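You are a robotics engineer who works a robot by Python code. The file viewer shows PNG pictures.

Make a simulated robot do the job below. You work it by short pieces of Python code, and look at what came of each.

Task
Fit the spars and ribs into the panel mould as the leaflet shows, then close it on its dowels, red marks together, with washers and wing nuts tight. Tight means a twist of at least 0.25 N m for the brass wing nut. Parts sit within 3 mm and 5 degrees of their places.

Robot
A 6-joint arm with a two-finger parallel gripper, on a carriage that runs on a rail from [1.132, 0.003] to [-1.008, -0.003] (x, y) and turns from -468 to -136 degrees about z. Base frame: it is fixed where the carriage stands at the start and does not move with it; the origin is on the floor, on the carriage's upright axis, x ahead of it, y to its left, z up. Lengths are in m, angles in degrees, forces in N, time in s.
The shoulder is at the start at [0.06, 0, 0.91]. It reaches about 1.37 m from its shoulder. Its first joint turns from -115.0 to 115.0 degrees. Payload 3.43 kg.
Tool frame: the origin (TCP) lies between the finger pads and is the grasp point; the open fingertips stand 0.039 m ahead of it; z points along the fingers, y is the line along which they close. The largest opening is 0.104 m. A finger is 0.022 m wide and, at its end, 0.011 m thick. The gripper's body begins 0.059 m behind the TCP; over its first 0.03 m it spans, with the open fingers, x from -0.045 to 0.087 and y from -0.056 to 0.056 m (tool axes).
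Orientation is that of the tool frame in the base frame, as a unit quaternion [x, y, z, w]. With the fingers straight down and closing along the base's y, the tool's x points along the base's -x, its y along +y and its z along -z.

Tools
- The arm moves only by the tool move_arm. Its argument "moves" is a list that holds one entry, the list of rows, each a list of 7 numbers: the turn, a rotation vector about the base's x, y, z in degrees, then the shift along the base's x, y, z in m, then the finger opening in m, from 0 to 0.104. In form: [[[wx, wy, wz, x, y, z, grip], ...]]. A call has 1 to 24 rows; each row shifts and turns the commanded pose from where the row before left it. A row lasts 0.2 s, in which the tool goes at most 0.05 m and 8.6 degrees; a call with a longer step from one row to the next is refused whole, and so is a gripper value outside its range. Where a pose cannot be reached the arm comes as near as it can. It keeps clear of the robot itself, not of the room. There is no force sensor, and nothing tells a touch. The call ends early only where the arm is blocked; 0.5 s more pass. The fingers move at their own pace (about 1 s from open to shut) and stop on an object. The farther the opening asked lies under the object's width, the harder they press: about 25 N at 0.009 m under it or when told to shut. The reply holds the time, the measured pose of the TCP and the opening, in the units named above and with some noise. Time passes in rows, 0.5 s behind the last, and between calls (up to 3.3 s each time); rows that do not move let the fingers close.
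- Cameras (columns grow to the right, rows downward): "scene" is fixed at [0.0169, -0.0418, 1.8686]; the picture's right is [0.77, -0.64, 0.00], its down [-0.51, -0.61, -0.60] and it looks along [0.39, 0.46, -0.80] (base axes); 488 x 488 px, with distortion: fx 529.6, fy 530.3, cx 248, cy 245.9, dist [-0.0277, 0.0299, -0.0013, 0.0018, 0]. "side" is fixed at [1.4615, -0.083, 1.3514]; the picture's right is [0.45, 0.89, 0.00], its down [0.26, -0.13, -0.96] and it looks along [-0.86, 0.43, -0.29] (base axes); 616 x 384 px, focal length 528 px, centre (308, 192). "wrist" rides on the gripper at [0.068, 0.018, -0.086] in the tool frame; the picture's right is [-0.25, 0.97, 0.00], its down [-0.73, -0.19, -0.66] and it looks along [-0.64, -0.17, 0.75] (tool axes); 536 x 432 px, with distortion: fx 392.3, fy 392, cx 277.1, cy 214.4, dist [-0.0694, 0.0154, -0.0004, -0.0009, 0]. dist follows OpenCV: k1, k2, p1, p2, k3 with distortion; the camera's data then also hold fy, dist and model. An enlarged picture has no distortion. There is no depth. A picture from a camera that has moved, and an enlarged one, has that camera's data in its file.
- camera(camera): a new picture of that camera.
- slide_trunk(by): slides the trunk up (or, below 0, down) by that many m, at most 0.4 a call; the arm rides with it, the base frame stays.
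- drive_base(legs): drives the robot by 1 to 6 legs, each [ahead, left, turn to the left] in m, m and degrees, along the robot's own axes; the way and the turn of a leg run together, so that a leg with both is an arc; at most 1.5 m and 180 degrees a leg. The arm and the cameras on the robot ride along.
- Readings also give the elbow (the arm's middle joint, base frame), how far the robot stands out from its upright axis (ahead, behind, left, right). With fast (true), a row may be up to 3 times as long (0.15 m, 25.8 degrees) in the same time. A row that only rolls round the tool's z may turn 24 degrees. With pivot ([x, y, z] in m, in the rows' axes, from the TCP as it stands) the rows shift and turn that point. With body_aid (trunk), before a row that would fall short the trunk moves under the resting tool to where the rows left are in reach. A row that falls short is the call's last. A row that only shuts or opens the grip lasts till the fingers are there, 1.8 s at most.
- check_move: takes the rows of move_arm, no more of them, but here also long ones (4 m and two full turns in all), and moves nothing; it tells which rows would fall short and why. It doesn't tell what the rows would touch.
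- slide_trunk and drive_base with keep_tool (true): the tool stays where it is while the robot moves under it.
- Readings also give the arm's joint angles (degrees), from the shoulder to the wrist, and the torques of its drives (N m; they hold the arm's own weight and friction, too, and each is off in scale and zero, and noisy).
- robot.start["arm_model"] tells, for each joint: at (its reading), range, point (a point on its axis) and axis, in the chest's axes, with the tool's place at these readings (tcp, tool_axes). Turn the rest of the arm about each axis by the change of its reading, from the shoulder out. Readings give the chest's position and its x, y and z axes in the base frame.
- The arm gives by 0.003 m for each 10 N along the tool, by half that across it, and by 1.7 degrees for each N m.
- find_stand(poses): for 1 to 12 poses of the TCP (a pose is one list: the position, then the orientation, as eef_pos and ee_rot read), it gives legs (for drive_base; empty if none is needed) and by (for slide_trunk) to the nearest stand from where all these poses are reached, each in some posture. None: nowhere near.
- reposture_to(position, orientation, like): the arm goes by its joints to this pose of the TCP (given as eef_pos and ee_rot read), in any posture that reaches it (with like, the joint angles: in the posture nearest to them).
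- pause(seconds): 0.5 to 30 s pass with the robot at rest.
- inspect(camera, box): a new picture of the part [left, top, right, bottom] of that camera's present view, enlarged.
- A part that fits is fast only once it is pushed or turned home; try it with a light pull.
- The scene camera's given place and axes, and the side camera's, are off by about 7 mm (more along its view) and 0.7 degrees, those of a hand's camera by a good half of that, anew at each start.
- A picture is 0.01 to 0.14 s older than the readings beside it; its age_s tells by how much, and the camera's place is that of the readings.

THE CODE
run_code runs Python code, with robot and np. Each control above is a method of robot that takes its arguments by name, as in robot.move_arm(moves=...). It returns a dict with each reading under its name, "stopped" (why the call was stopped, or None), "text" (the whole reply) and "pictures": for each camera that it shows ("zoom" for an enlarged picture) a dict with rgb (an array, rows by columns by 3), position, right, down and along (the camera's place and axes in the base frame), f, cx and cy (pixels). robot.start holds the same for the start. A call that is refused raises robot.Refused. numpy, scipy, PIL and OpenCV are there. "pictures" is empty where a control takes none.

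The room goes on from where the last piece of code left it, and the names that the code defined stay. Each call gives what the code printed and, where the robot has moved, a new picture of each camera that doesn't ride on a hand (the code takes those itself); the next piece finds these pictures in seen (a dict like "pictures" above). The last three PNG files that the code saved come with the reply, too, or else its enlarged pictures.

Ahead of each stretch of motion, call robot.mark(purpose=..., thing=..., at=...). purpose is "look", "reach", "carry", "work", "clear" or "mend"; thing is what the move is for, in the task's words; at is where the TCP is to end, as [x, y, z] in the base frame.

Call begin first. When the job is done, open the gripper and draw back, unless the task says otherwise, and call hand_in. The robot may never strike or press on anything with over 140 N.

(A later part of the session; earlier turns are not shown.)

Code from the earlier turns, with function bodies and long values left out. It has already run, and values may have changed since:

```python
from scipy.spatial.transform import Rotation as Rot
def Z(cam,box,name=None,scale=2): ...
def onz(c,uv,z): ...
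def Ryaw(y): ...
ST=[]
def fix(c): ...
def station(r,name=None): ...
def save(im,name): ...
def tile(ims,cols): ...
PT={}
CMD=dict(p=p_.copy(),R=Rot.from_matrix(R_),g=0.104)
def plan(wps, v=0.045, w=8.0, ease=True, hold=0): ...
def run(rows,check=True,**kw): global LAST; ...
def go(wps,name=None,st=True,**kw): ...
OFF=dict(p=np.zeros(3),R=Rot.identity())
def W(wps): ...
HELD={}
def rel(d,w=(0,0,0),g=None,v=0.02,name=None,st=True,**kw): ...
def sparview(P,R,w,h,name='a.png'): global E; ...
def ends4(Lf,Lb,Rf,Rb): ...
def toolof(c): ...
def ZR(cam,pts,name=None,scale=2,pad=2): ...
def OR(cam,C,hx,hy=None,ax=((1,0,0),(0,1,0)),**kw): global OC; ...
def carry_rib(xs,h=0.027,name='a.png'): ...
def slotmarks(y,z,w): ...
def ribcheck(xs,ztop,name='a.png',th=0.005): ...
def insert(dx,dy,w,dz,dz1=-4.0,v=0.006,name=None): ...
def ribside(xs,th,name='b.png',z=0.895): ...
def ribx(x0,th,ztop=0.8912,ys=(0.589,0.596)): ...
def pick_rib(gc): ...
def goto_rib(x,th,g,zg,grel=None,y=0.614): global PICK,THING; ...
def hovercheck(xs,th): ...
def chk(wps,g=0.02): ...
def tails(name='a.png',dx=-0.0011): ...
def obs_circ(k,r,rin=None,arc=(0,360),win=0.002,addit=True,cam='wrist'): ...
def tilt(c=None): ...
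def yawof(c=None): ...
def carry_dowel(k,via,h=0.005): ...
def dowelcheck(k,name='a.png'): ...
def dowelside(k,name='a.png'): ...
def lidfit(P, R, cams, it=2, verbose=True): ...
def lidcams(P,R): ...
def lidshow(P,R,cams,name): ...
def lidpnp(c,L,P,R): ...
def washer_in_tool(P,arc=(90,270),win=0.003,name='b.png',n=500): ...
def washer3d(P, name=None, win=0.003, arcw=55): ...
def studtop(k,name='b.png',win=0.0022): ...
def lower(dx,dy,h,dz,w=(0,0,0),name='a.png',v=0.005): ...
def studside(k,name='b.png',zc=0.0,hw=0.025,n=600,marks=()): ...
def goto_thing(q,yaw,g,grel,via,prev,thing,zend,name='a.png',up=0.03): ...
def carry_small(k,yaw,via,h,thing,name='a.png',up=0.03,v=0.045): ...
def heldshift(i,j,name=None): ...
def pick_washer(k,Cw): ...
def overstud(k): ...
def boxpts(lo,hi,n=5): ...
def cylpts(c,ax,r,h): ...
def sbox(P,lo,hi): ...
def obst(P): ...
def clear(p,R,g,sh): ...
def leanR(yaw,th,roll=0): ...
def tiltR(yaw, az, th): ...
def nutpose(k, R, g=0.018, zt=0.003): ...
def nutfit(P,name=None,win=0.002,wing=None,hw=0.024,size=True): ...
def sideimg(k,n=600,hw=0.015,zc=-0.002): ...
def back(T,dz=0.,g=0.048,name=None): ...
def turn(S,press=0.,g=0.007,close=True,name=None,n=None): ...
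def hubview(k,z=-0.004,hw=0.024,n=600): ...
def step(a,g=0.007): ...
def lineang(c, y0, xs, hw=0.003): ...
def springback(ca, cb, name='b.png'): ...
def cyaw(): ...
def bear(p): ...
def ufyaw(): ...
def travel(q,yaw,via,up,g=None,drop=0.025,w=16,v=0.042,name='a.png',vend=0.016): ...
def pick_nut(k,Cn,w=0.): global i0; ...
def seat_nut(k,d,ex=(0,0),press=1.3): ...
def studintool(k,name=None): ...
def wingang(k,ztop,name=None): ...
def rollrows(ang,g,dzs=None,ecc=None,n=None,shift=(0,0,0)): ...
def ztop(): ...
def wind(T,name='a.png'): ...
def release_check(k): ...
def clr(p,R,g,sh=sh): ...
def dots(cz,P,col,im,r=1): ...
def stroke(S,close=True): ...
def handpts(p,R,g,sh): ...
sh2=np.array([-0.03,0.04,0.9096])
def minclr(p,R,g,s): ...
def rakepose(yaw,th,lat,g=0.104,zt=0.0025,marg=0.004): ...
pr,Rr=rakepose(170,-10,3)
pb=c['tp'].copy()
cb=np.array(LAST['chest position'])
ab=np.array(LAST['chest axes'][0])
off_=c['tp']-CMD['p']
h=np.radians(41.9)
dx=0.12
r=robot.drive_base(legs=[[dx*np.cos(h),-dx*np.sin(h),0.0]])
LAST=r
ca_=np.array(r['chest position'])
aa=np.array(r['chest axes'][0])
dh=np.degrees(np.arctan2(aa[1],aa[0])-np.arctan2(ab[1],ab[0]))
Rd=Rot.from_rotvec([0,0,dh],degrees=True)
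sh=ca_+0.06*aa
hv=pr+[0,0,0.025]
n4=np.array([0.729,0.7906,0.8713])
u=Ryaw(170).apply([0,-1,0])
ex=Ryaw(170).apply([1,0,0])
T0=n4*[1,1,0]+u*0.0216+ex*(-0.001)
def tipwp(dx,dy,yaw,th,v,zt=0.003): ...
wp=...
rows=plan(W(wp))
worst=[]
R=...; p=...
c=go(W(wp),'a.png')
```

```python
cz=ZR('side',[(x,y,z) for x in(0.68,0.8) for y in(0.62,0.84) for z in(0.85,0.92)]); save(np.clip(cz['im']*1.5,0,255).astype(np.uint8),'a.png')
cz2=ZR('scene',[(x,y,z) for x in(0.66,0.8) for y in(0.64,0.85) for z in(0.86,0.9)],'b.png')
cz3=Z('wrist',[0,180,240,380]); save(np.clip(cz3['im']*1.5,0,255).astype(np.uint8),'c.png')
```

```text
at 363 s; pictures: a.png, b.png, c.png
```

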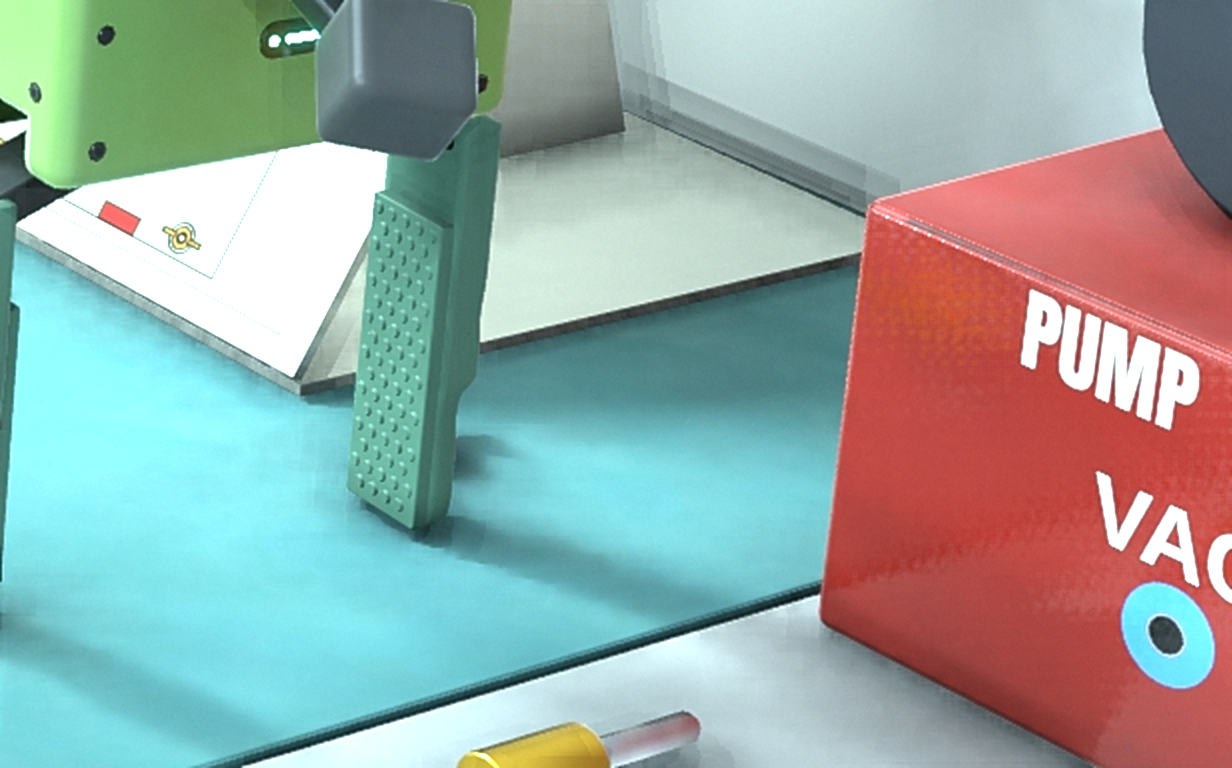

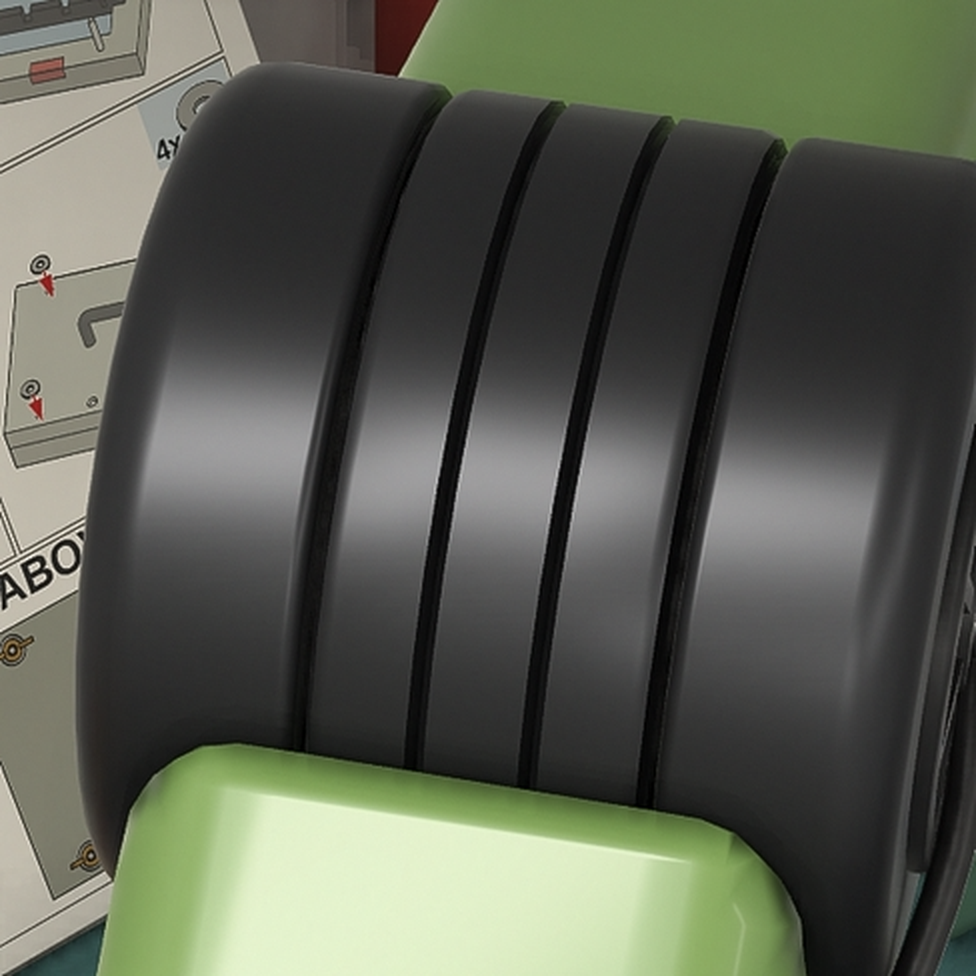

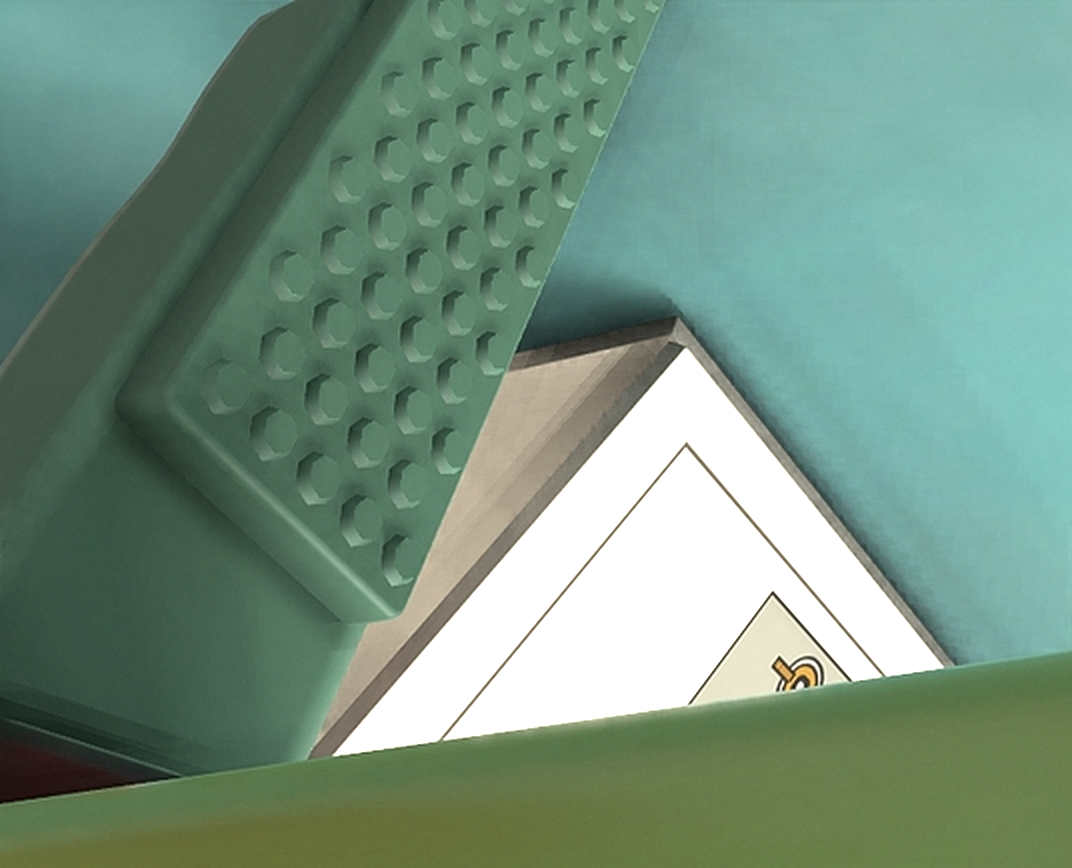

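```python
print([onz(cz,np.array(u_,float),0.8603).round(4) for u_ in[(480,455),(405,440),(405,410),(405,470)]])
for yaw in(120,135,150,165,180):
    print(yaw,clr([0.712,0.695,0.887],Ryaw(yaw),0.03),clr([0.716,0.688,0.92],Ryaw(yaw),0.036))
```

```text
[array([0.7253, 0.7094, 0.8603]), array([0.712 , 0.7003, 0.8603]), array([0.7005, 0.7117, 0.8603]), array([0.7233, 0.6893, 0.8603])]
120 [(8.1, 'box/leaf'), (8.4, 'fing/leaf'), (24.1, 'body/leaf')] [(29.7, 'box/leaf'), (30.3, 'fing/leaf'), (45.8, 'body/leaf')]
135 [(5.8, 'box/leaf'), (12.0, 'fing/leaf'), (22.9, 'body/leaf')] [(27.1, 'box/leaf'), (35.1, 'fing/leaf'), (42.5, 'body/leaf')]
150 [(8.8, 'box/leaf'), (16.2, 'fing/leaf'), (18.6, 'body/leaf')] [(29.8, 'fing/leaf'), (31.2, 'box/leaf'), (34.4, 'body/leaf')]
165 [(10.8, 'body/leaf'), (16.6, 'box/leaf'), (17.3, 'fing/leaf')] [(21.4, 'body/leaf'), (24.8, 'fing/leaf'), (39.1, 'box/leaf')]
180 [(0.0, 'body/leaf'), (13.0, 'fing/leaf'), (26.2, 'box/leaf')] [(14.1, 'body/leaf'), (17.0, 'fing/leaf'), (48.6, 'box/leaf')]
at 363 s; pictures: none, as the robot has not moved
```

```python
robot.mark(purpose='mend',thing='wing nut',at=[0.712,0.698,0.887])
p0=CMD['p']+OFF['p']; q=np.array([0.7165,0.692,0.917])
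wp=[(p0+[0.001,-0.002,0.024],CMD['R'],None,0.014),((0.728,0.645,0.929),Ryaw(168),0.036,0.016),((0.718,0.684,0.925),Ryaw(159),None,0.016),(q,Ryaw(158),None,0.01)]
print([clr(w_[0],w_[1],g_)[0] for w_,g_ in zip(wp,(0.104,0.104,0.08,0.05))])
c=go(W(wp),'a.png')
save(OR('wrist',np.array([0.712,0.698,0.8713]),0.04,n=800,step=0.005),'b.png')
```

```text
[(53.7, 'fing/leaf'), (43.5, 'fing/leaf'), (31.2, 'body/leaf'), (26.1, 'body/leaf')]
st 151 t 365.6 tool(cam) [0.7155 0.6933 0.9167] eef-cam [-0.5 -0.6 -0.5] rot [  0.18   0.26 158.55] gap 0.0356 stop None
   cam-cmd mm [-0.09  0.71 -0.39] deg [-0.16  0.16  0.55] tq [2.32, -67.4, 0.13, -13.25, 0.14, -0.2, 0.57]
at 366 s; pictures: scene, side, a.png, b.png
```

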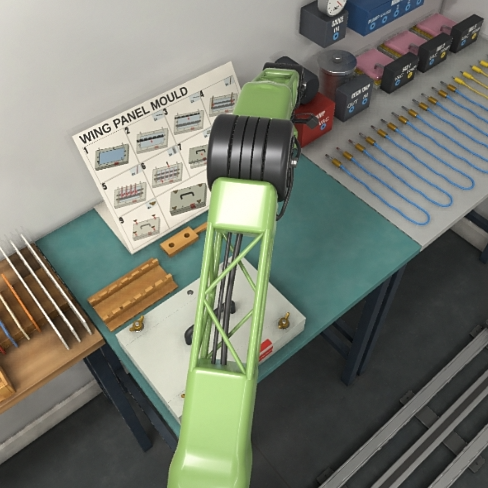

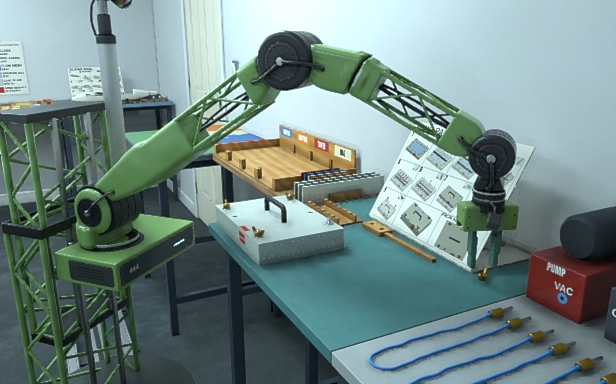

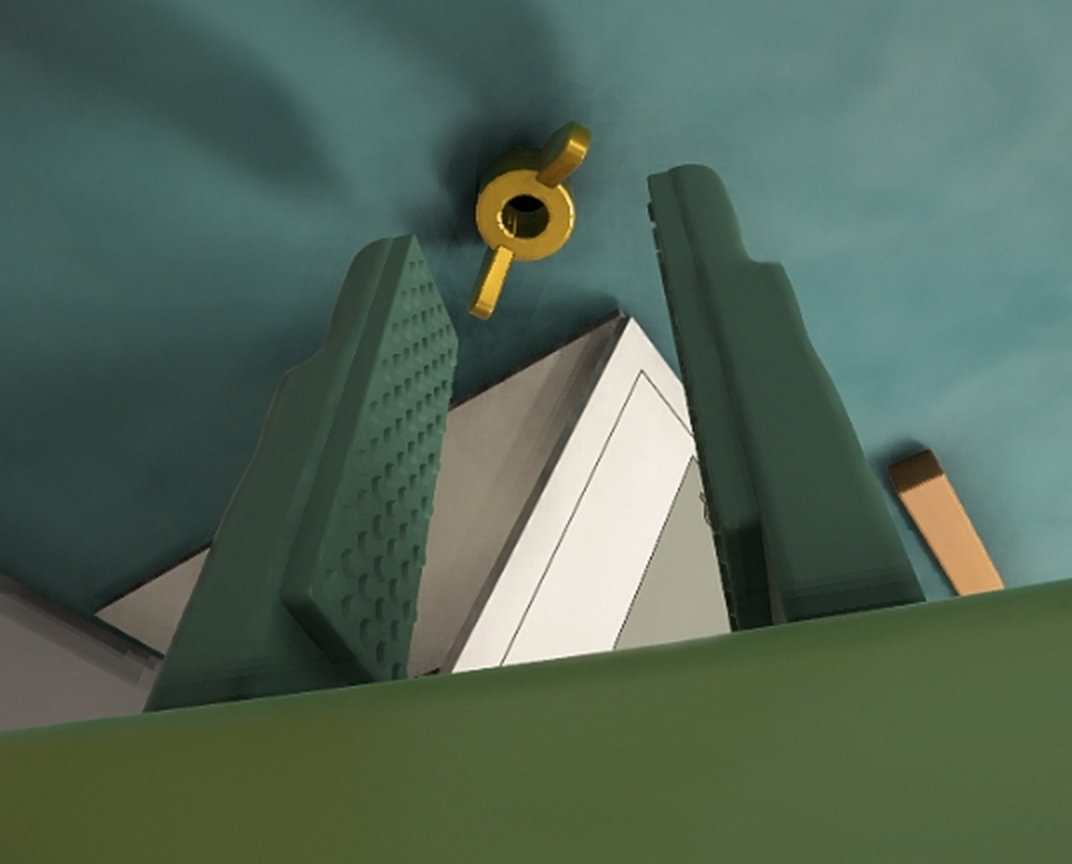

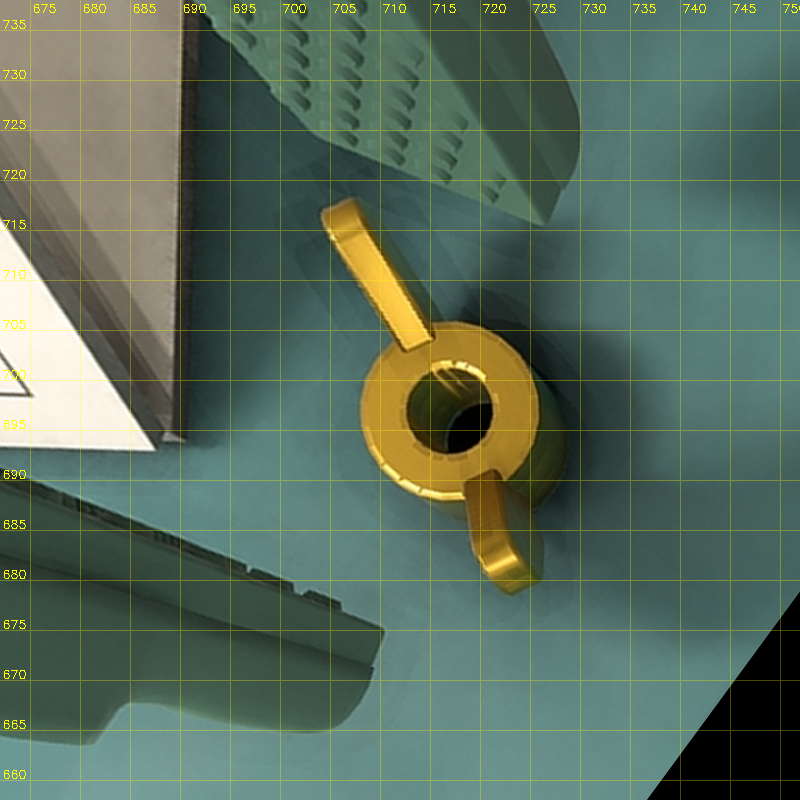

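```python
PT['n4']=np.array([0.717,0.697,0.8713]); Cn=nutfit(PT['n4']); print(clr([Cn[0],Cn[1],0.887],Ryaw(147),0.036))
CMD['g']=0.032
c=pick_nut('n4',Cn,w=-11.5)
k='sBR'; yaw=bear(PT[k])+169; p=PT[k]+[0,0,0.036]-Ryaw(yaw).apply(HELD['p']); print(yaw,p)
robot.mark(purpose='carry',thing='wing nut',at=[float(p[0]),float(p[1]),0.948])
p0=CMD['p']+OFF['p']; y0=ufyaw()
wp=[((p0[0],p0[1]-0.004,p0[2]+0.025),Ryaw(y0),None,0.018),((0.70,0.65,0.95),Ryaw(y0+3),None,0.035),((0.62,0.595,0.985),Ryaw(y0+18),None),((0.42,0.514,1.002),Ryaw(yaw-6),None),(p,Ryaw(yaw),None,0.018)]
for w_ in wp[:3]: print(clr(w_[0],w_[1],0.018))
c=go(W(wp),'a.png',v=0.042)
d=overstud(k); print(LAST['text'])
```

```text
nut r 4.346 8.908 e 0.001 C [0.7168 0.697  0.8713] C3 [0.7167 0.6971 0.8708] rel tcp [  1.14   3.82 -45.9 ] in tool [-0.26 -4.14 45.89]
[(5.7, 'box/leaf'), (16.7, 'fing/leaf'), (22.5, 'body/leaf')]
st 152 t 366.8 tool(cam) [0.7179 0.6968 0.8872] eef-cam [-0.3  0.8  0. ] rot [  0.03  -0.07 146.89] gap 0.0325 stop None
   cam-cmd mm [ 1.17  0.41 -0.24] deg [0.06 0.01 0.39] tq [2.82, -63.8, -0.68, -10.19, -0.06, 0.11, 0.42]
nut r 4.344 8.904 e 0.002 C [0.7176 0.6964 0.8713] C3 [0.7174 0.6966 0.8709] rel tcp [ -0.51  -0.25 -16.29] in tool [-0.28  0.5  16.29]
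st 153 t 367.5 tool(cam) [0.718  0.6968 0.887 ] eef-cam [-0.3  0.8  0. ] rot [  0.03  -0.06 146.89] gap 0.0167 stop None
   cam-cmd mm [ 1.27  0.4  -0.44] deg [0.05 0.01 0.39] tq [1.89, -65.62, -0.85, -12.72, -0.45, 0.38, 0.56]
nut r 4.376 8.939 e 0.001 C [0.7181 0.6969 0.8707] C3 [0.7183 0.6967 0.871 ] rel tcp [  0.25  -0.08 -15.96] in tool [ 0.26 -0.06 15.96]
held at [ 0.27 -0.06 26.96] [  -0.03    0.06 -146.89]
216.3019768059245 [0.3933 0.5039 0.9938]
[(22.6, 'box/leaf'), (28.4, 'fing/leaf'), (33.5, 'body/leaf')]
[(58.0, 'fing/leaf'), (60.6, 'body/leaf'), (78.8, 'box/leaf')]
[(121.2, 'fing/leaf'), (122.7, 'body/leaf'), (151.7, 'box/leaf')]
st 154 t 370.8 tool(cam) [0.3925 0.5034 0.9933] eef-cam [-0.1  0.1 -0.6] rot [  -0.25   -0.08 -143.43] gap 0.0167 stop None
   cam-cmd mm [ 0.07 -1.05 -0.63] deg [-0.12  0.16  0.27] tq [3.85, -34.52, -2.66, -10.15, -0.37, 0.12, 0.3]
stud sBR [ 0.34 -1.18  0.  ] 2.97 0.009
held minus stud [-1.23  0.65 35.49]
t: 370.8
eef_pos: [0.3924, 0.5035, 0.9927]
ee_rot: [0.95, 0.314, -0.002, 0.001]
finger_gap: 0.0167
joint angles: [-5.8, 22.0, 0.0, 118.2, 0.1, 40.0, -169.2]
joint torques: [3.85, -34.52, -2.66, -10.15, -0.37, 0.12, 0.3]
elbow: [0.1697, 0.2635, 1.5332]
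joints allow a turn about the tool's z of: [340.0, 0.0]
trunk travel left (down, up): [-0.525, 0.465]
robot x, y, heading: [-0.0769, 0.0016, 41.7]
stands out: [1.167, 0.957, 0.87, 1.057]
chest position: [-0.0785, -0.0013, 0.9095]
chest axes: [[0.7462, 0.6657, -0.0001], [-0.6657, 0.7462, 0.0001], [0.0001, 0.0, 1.0]]
at 371 s; pictures: scene, side, c.png, a.png, b.png
```

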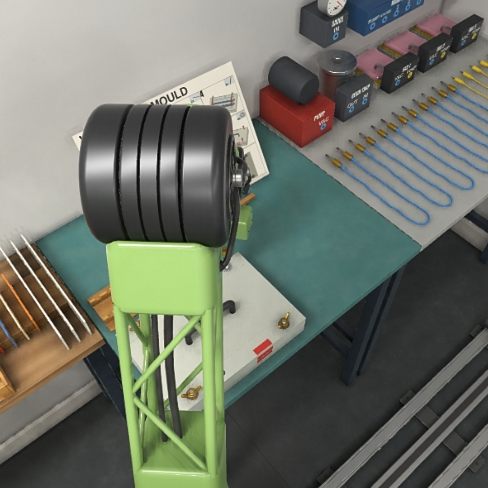

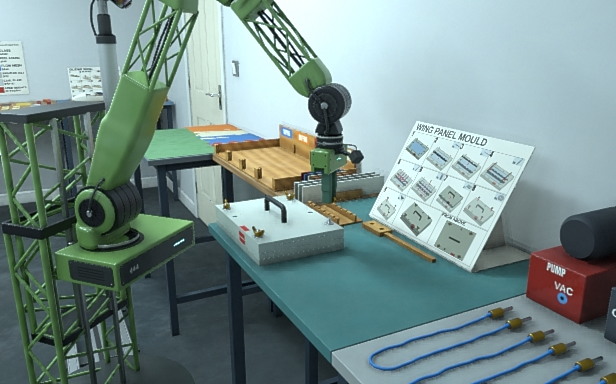

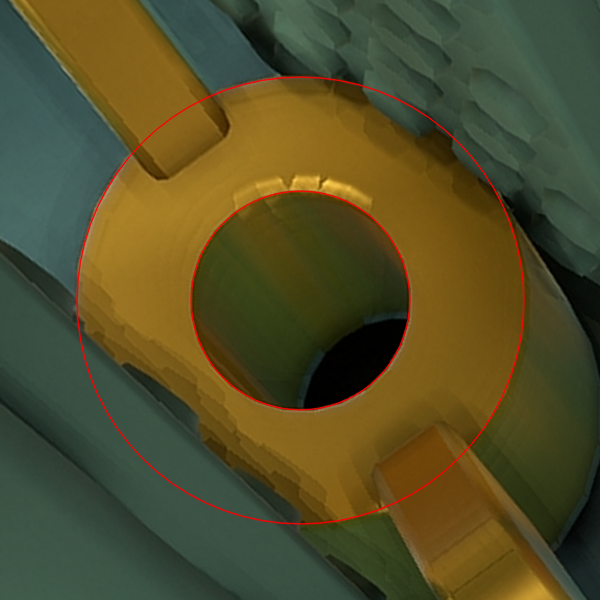

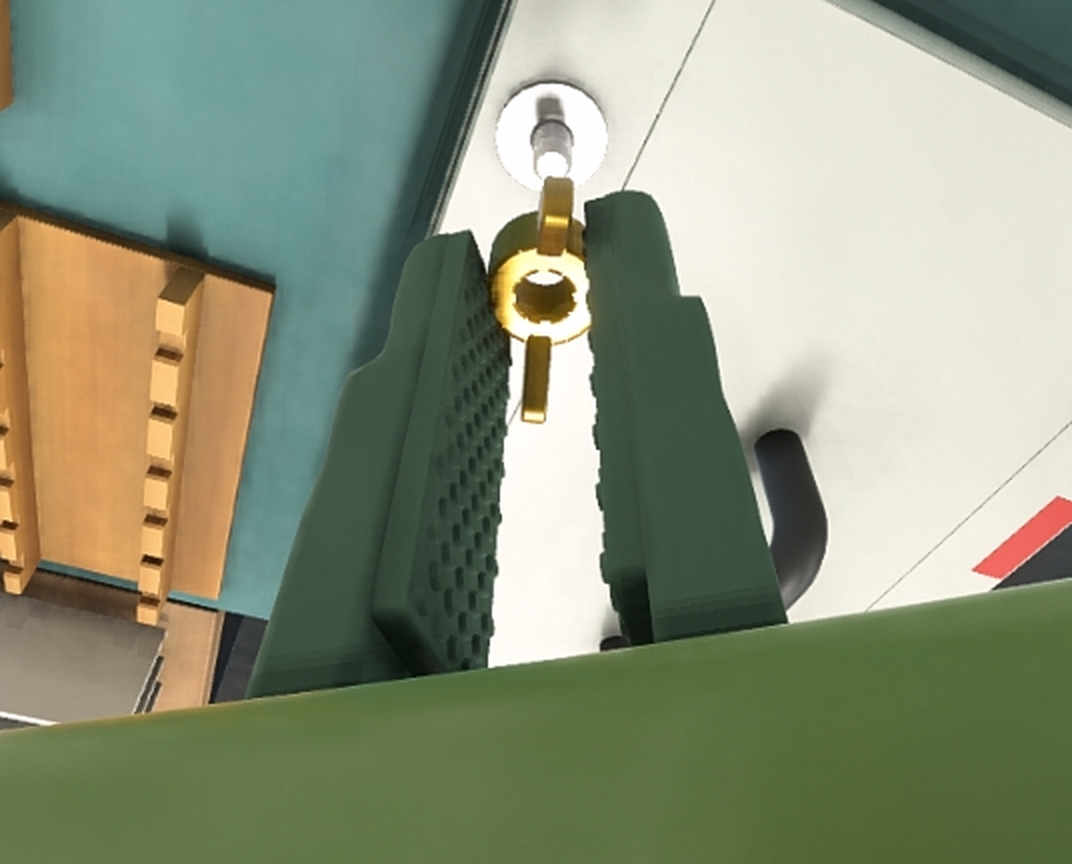

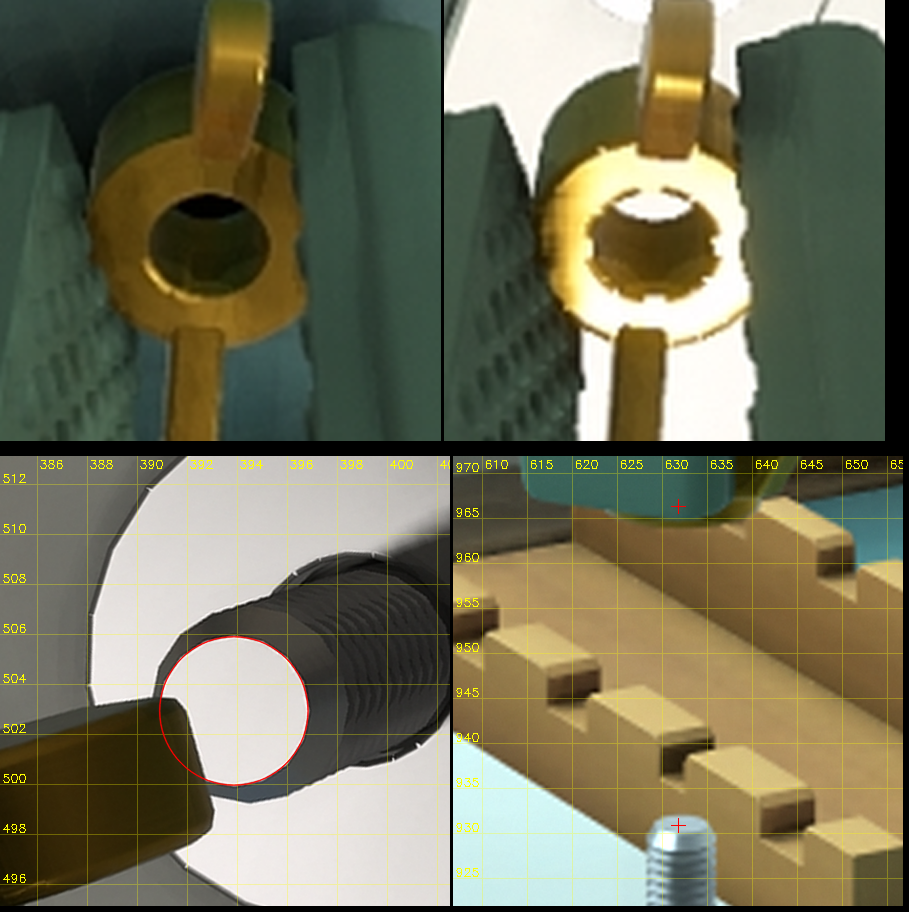

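```python
c=seat_nut('sBR',d,(0.1,0.0),press=1.2)
A=sideimg('sBR',zc=-0.004); save(tile([A,hubview('sBR',0.001)],2),'b.png')
t=studintool('sBR'); th0,off0,_=wingang('sBR',0.9319,'c.png')
```

```text
st 155 t 372.6 tool(cam) [0.3936 0.5036 0.948 ] eef-cam [-0.3 -0.4  0.5] rot [  -0.39   -0.06 -143.46] gap 0.0167 stop None
   cam-cmd mm [-0.15 -0.25  0.72] deg [-0.14  0.27  0.24] tq [4.59, -34.61, -0.17, -9.05, 0.05, -0.12, 0.37]
nut bottom rel stud [ 0.18 -0.38 -9.85] z offset before -0.63
stud sBR [ 0.14 -0.41  0.  ] 2.97 0.012
stud in tool by z [ 0.15 -0.07 17.11] by size [ 0.   -0.11 17.36] r 2.968
stud sBR [ 0.14 -0.41  0.  ] 2.98 0.01
   wing dir 15.0 offset -21.5 fill 0.82
at 373 s; pictures: scene, side, a.png, b.png, c.png
```

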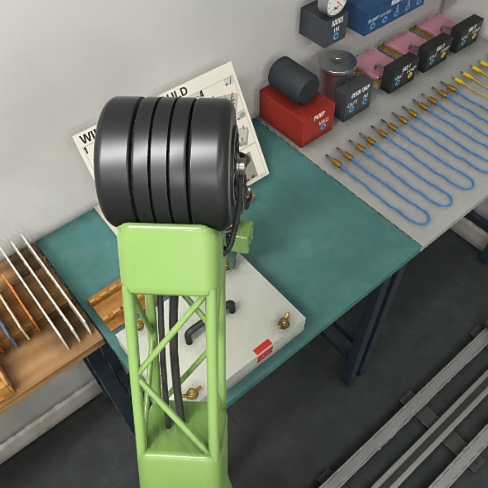

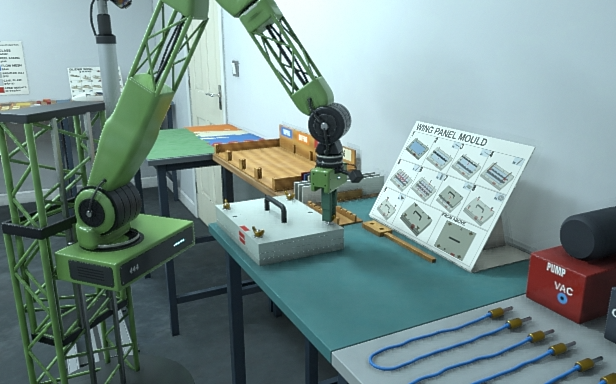

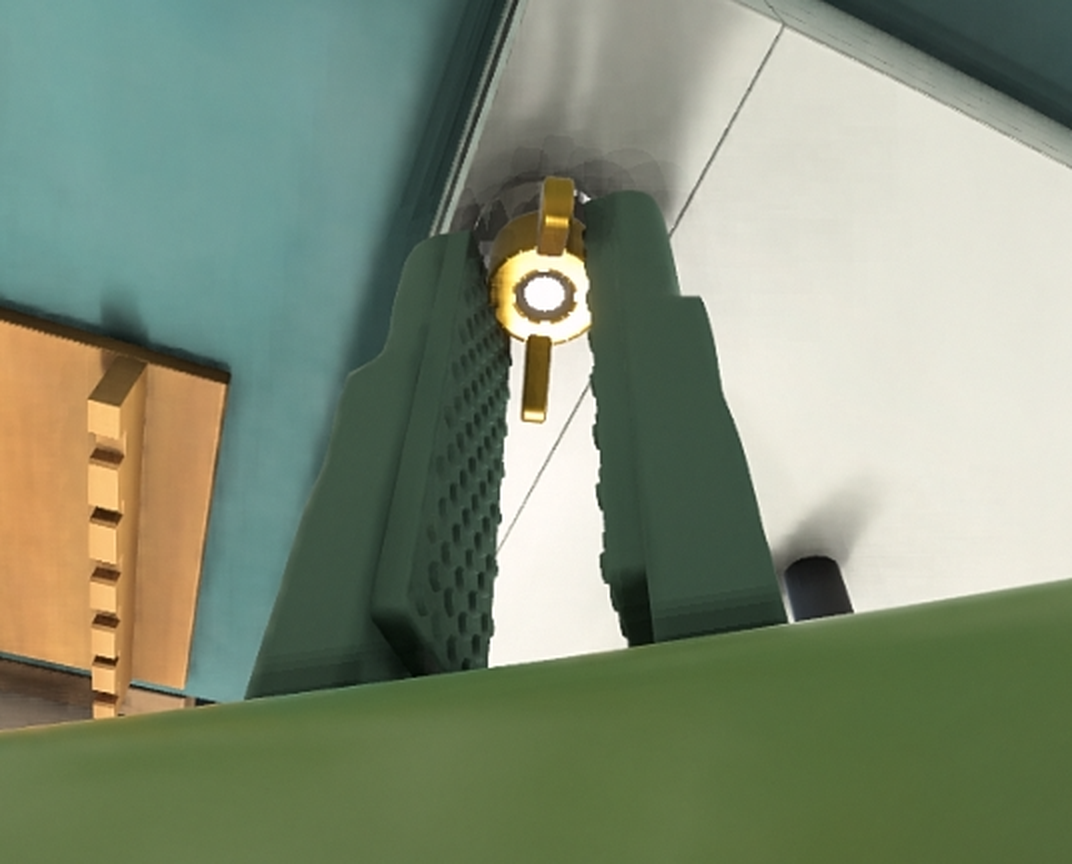

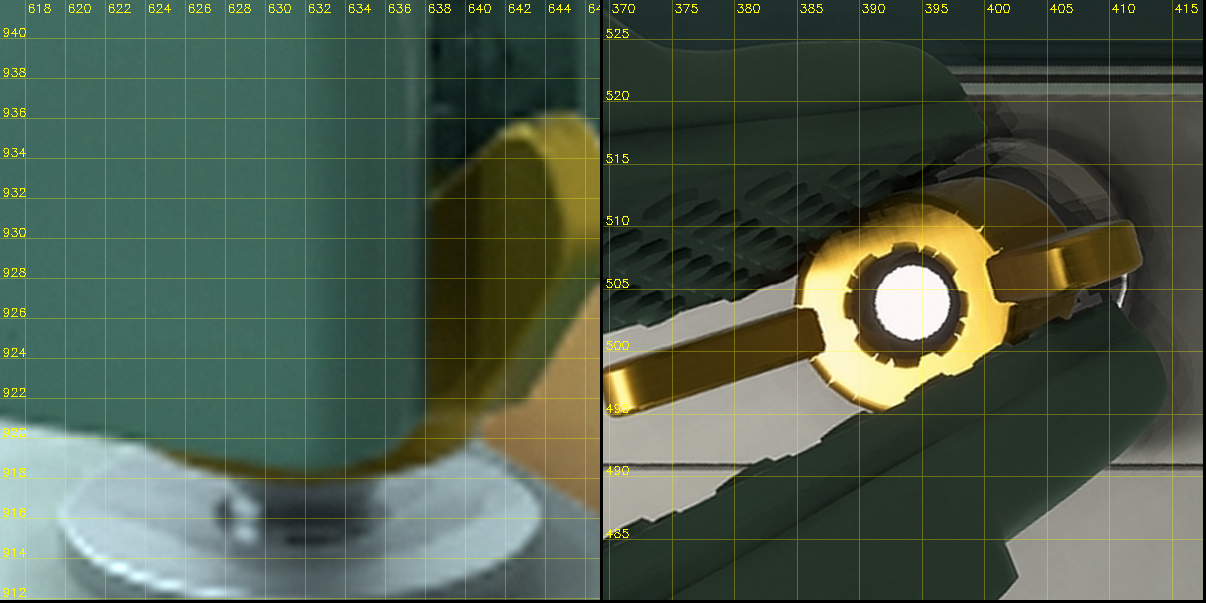

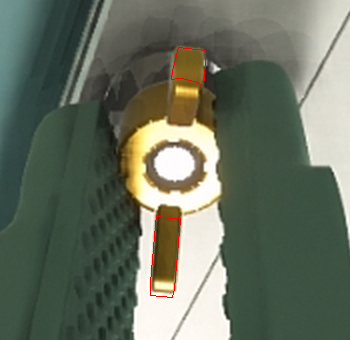

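```python
k='sBR'; N=dict(k=k,tot=0.,th=th0,off=off0,t=t,pics=[A])
robot.mark(purpose='work',thing='wing nut',at=[0.3935,0.504,0.943])
r=run(rollrows(-339,0.007,[-0.5]+[-1.15/14]*14)); c=station(r); print(((c['tp']-CMD['p'])*1000).round(2),r['joint torques'],r['joint angles'],r['finger_gap'])
N['S']=339; N['ecc']=None
wind(340); save(tile(N['pics'][-2:]+[N['o']],3),'b.png')
```

```text
st 156 t 376.9 tool(cam) [0.3937 0.504  0.9477] eef-cam [-0.7 -0.3 -0. ] rot [  -0.43   -0.02 -122.34] gap 0.0167 stop None
[-0.04  0.22  2.05] [4.7, -36.88, -1.67, -7.34, 0.01, 0.21, 0.41] [-5.6, 25.1, 0.0, 120.6, 0.1, 34.7, 169.6] 0.0167
st 157 t 381.9 tool(cam) [0.3946 0.504  0.9454] eef-cam [-0.1  0.8  0.2] rot [  -0.27    0.02 -142.21] gap 0.048 stop None
stud sBR [ 0.35 -0.    0.  ] 2.99 0.013
stud in tool by z [-0.44 -0.5  14.5 ] by size [-0.31 -0.46 14.29] r 2.981
stud sBR [ 0.35 -0.    0.  ] 2.99 0.012
   wing dir 36.5 offset -1.3 fill 0.74
   turned 338.5 total 338.5 offset -1.3 j6 -170.6
at 382 s; pictures: scene, side, a.png, b.png
```

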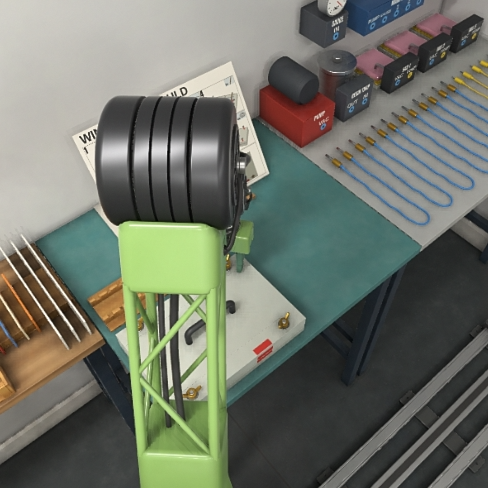

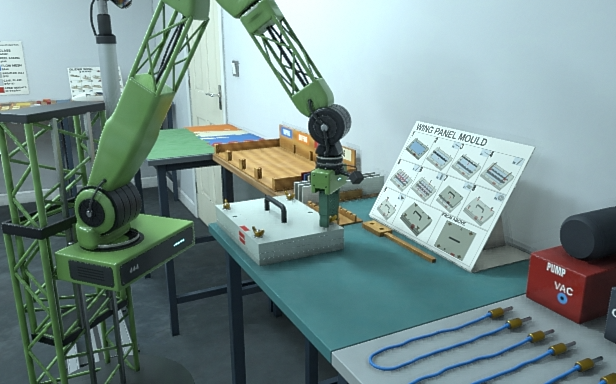

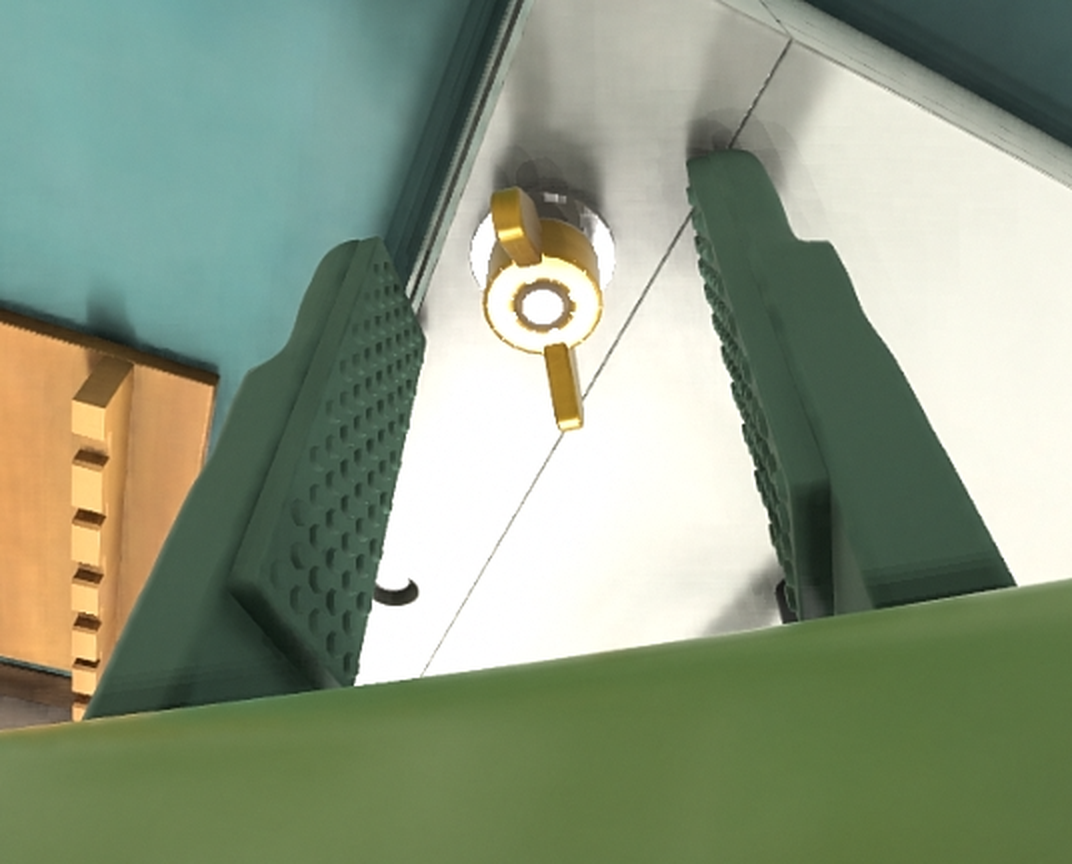

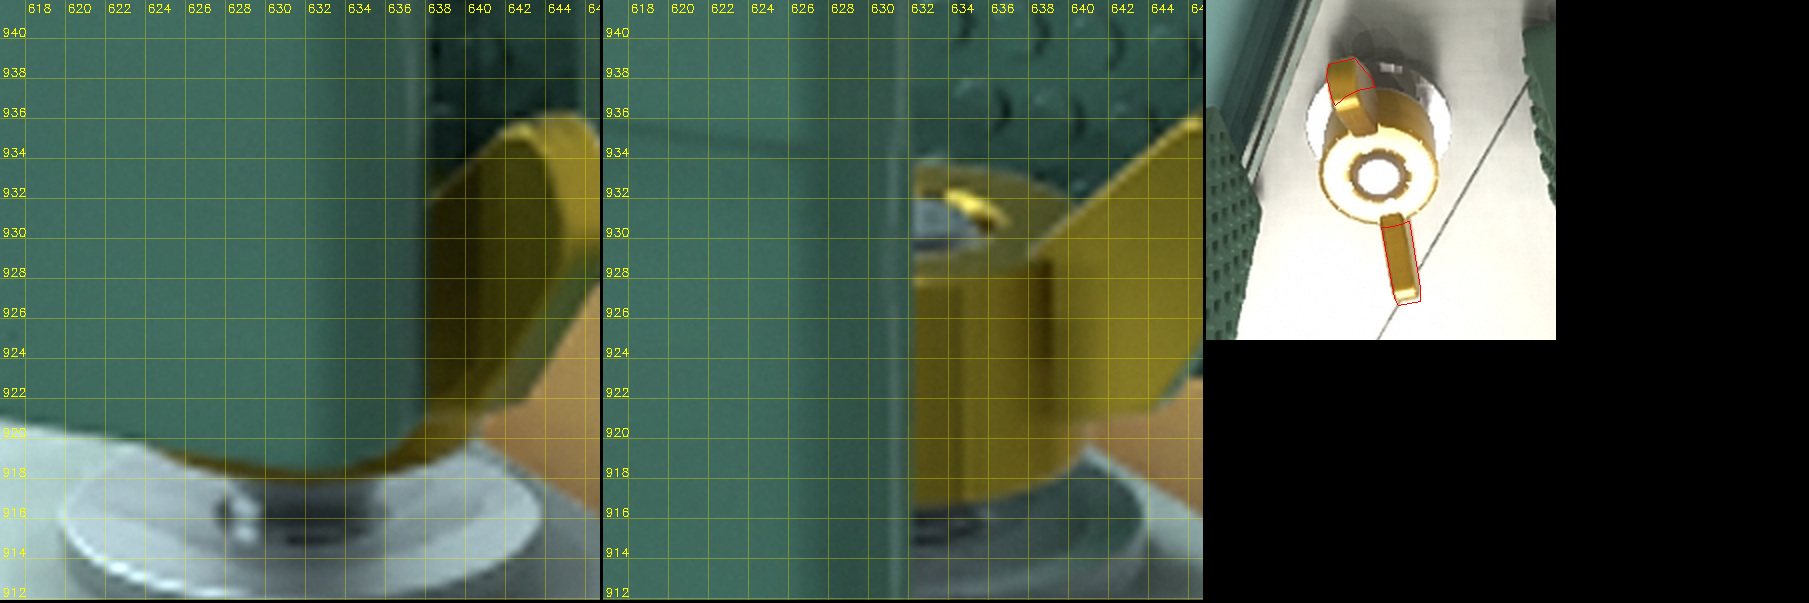

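```python
stroke(340); wind(340); assert -31<N['off']<47
stroke(340); wind(340)
save(tile(N['pics'][-3:],3),'b.png'); save(N['o'],'c.png')
```

```text
pre [-0.5   0.13  2.  ]
st 158 t 387.1 tool(cam) [0.3943 0.5047 0.9462] eef-cam [0.7 0.3 0.1] rot [  -0.04   -0.19 -122.39] gap 0.0179 stop None
   turn cam-cmd [ 1.    0.76 -0.17] lag 0.31 170.1 [1.1, -35.58, -0.2, -8.51, 0.31, 0.22, 0.29] gap 0.0179
st 159 t 392.1 tool(cam) [0.3939 0.5041 0.9475] eef-cam [ 0.7 -0.3 -0.6] rot [   0.2     0.13 -142.25] gap 0.0479 stop None
stud sBR [0.31 0.29 0.  ] 2.99 0.012
stud in tool by z [ 0.04 -0.28 16.58] by size [-0.08 -0.32 16.78] r 2.969
stud sBR [0.31 0.29 0.  ] 2.98 0.012
   wing dir 56.5 offset 18.8 fill 0.88
   turned 340.0 total 678.5 offset 18.8 j6 -170.3
st 160 t 397.1 tool(cam) [0.3939 0.5037 0.946 ] eef-cam [-0.  -0.1  0.4] rot [   0.02    0.04 -122.7 ] gap 0.0169 stop None
   turn cam-cmd [ 0.64 -0.2   0.72] lag -0.00 170.0 [1.92, -37.55, -2.85, -4.83, -0.49, 0.72, 0.63] gap 0.0169
st 161 t 402.1 tool(cam) [0.3935 0.5034 0.9454] eef-cam [ 0.  -0.5  0.4] rot [  -0.55   -0.06 -142.3 ] gap 0.0484 stop None
stud sBR [ 0.39 -0.57  0.  ] 2.99 0.013
stud in tool by z [ 0.5   0.21 14.53] by size [ 0.53  0.22 14.48] r 2.976
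stud sBR [ 0.39 -0.57  0.  ] 2.99 0.012
   wing dir 79.0 offset 41.3 fill 0.90
   turned 337.5 total 1016.0 offset 41.3 j6 -170.6
at 402 s; pictures: scene, side, a.png, b.png, c.png
```

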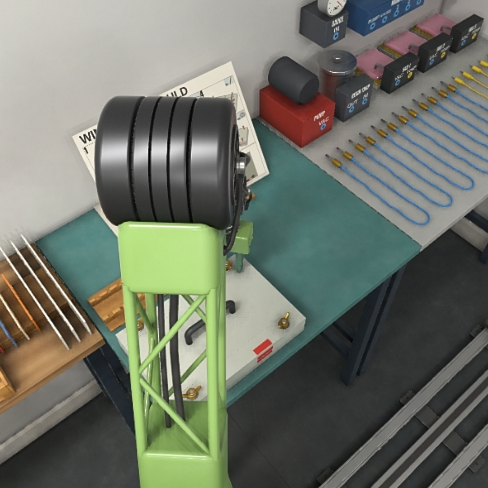

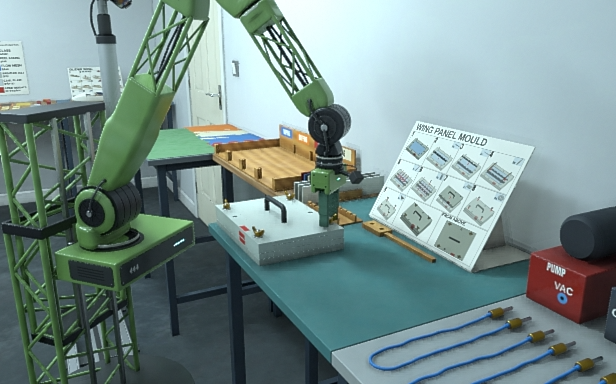

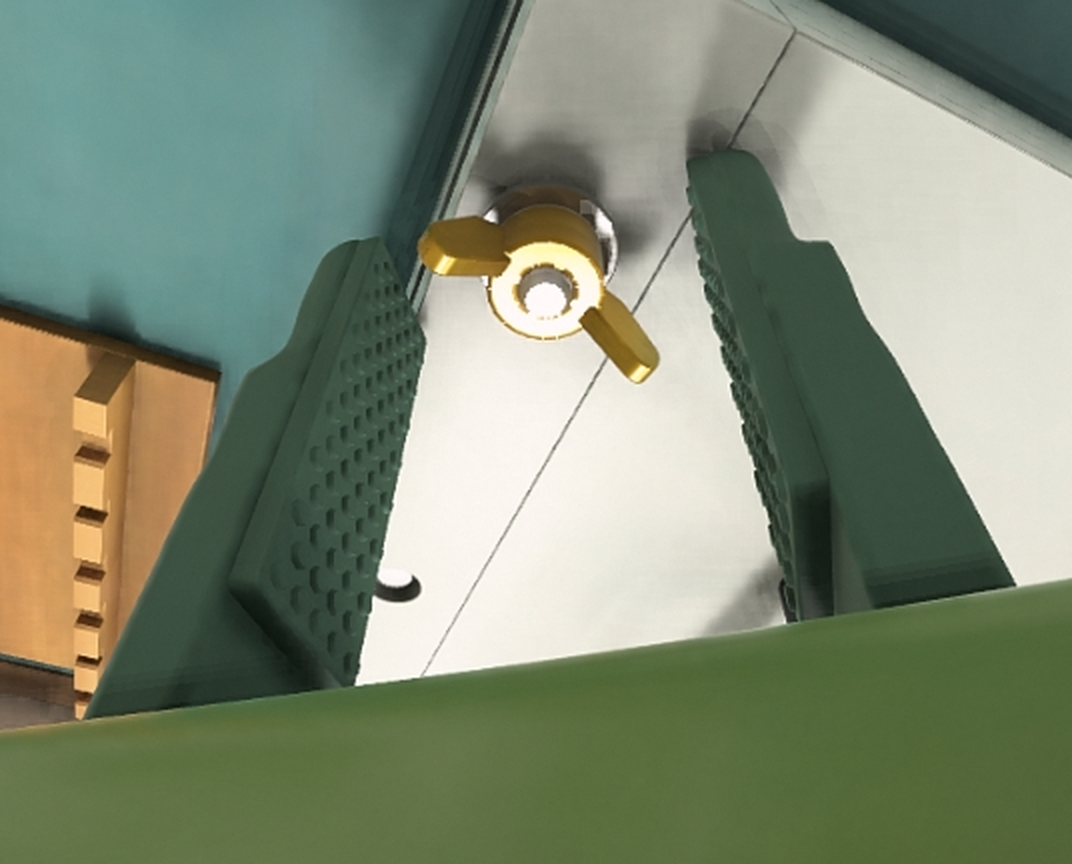

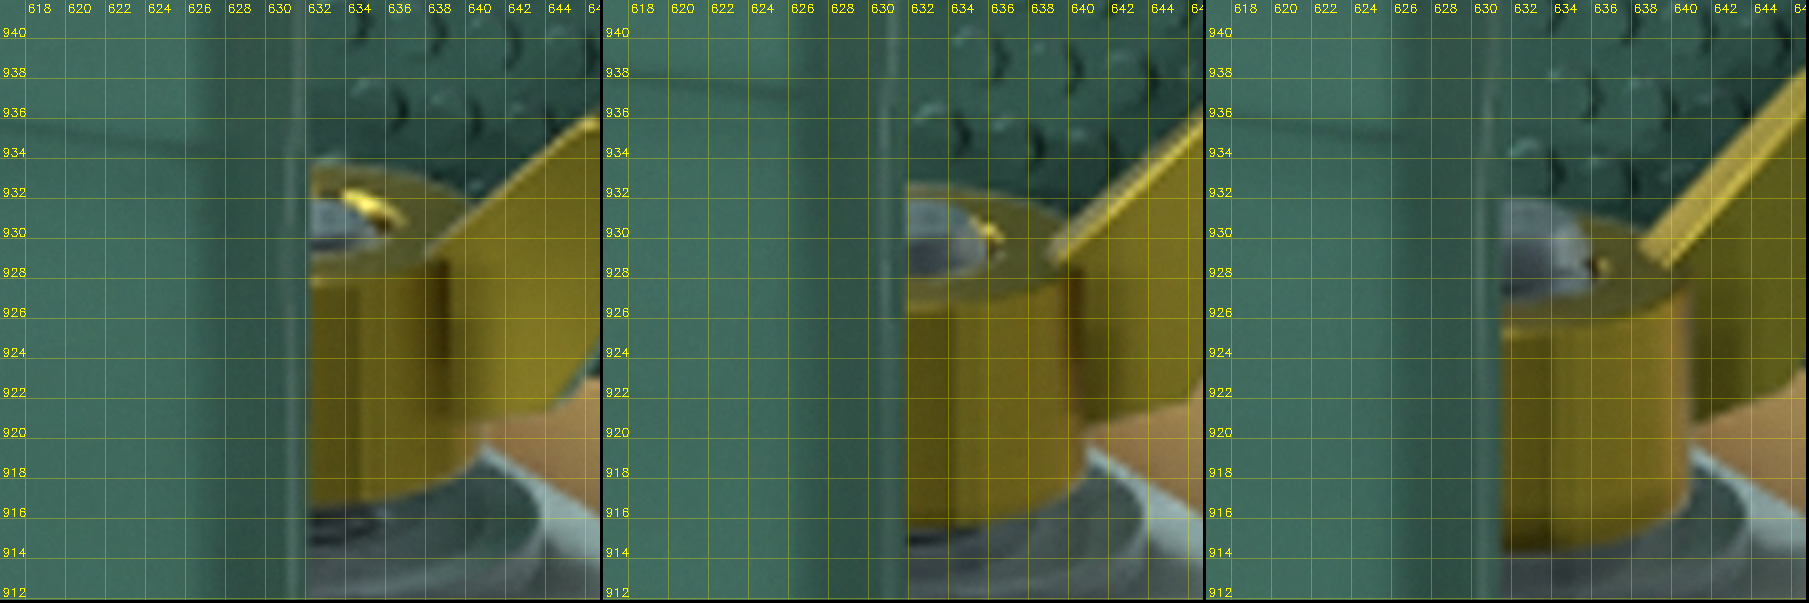

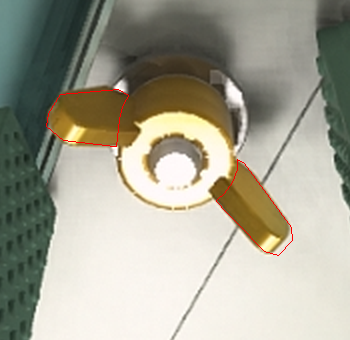

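```python
stroke(340); wind(180); assert 20<N['off']<47
print('free lag',(Rot.from_matrix(fix(ST[-1]['full'])['tR'])*CMD['R'].inv()).as_rotvec(degrees=True)[2],LAST['joint torques'][-1])
save(tile(N['pics'][-2:]+[N['o']],3),'c.png')
S=1438-N['tot']-max(0,N['off']-28); print('S',S)
stroke(S); WV=[Z('wrist',[190,80,360,220])['im'][::2,::2]]
save(tile([WV[-1],sideimg(k,zc=-0.004)],2),'b.png')
```

```text
st 162 t 407.0 tool(cam) [0.3933 0.5029 0.943 ] eef-cam [-0.5 -0.4  0.2] rot [  -0.34   -0.2  -122.49] gap 0.0169 stop None
   turn cam-cmd [-0.05 -0.93 -0.47] lag 0.21 170.1 [3.78, -38.06, -1.17, -8.29, 0.29, -0.21, 0.32] gap 0.0169
st 163 t 410.2 tool(cam) [0.3929 0.5035 0.9448] eef-cam [-0.4  0.6 -0.2] rot [ 0.1  -0.23 57.47] gap 0.0479 stop None
stud sBR [ 0.77 -0.61  0.  ] 2.97 0.008
stud in tool by z [-0.69 -1.11 13.92] by size [-0.55 -1.06 13.7 ] r 2.982
stud sBR [ 0.77 -0.62  0.  ] 2.97 0.009
   wing dir 82.0 offset 24.5 fill 0.80
   turned 357.0 total 1373.0 offset 24.5 j6 -10.2
free lag 0.16940361088844588 0.29
S 65.0
   pre [ 1.06 -0.05 -0.97]
st 164 t 412.3 tool(cam) [0.3941 0.5036 0.9434] eef-cam [ 0.2  0.7 -0.5] rot [ 0.14 -0.17 -7.44] gap 0.0168 stop None
   turn cam-cmd [-0.54 -0.46  0.41] lag 0.26 54.9 [5.11, -38.51, -0.16, -8.13, -0.54, 0.12, 0.48] gap 0.0168
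at 412 s; pictures: scene, side, a.png, c.png, b.png
```

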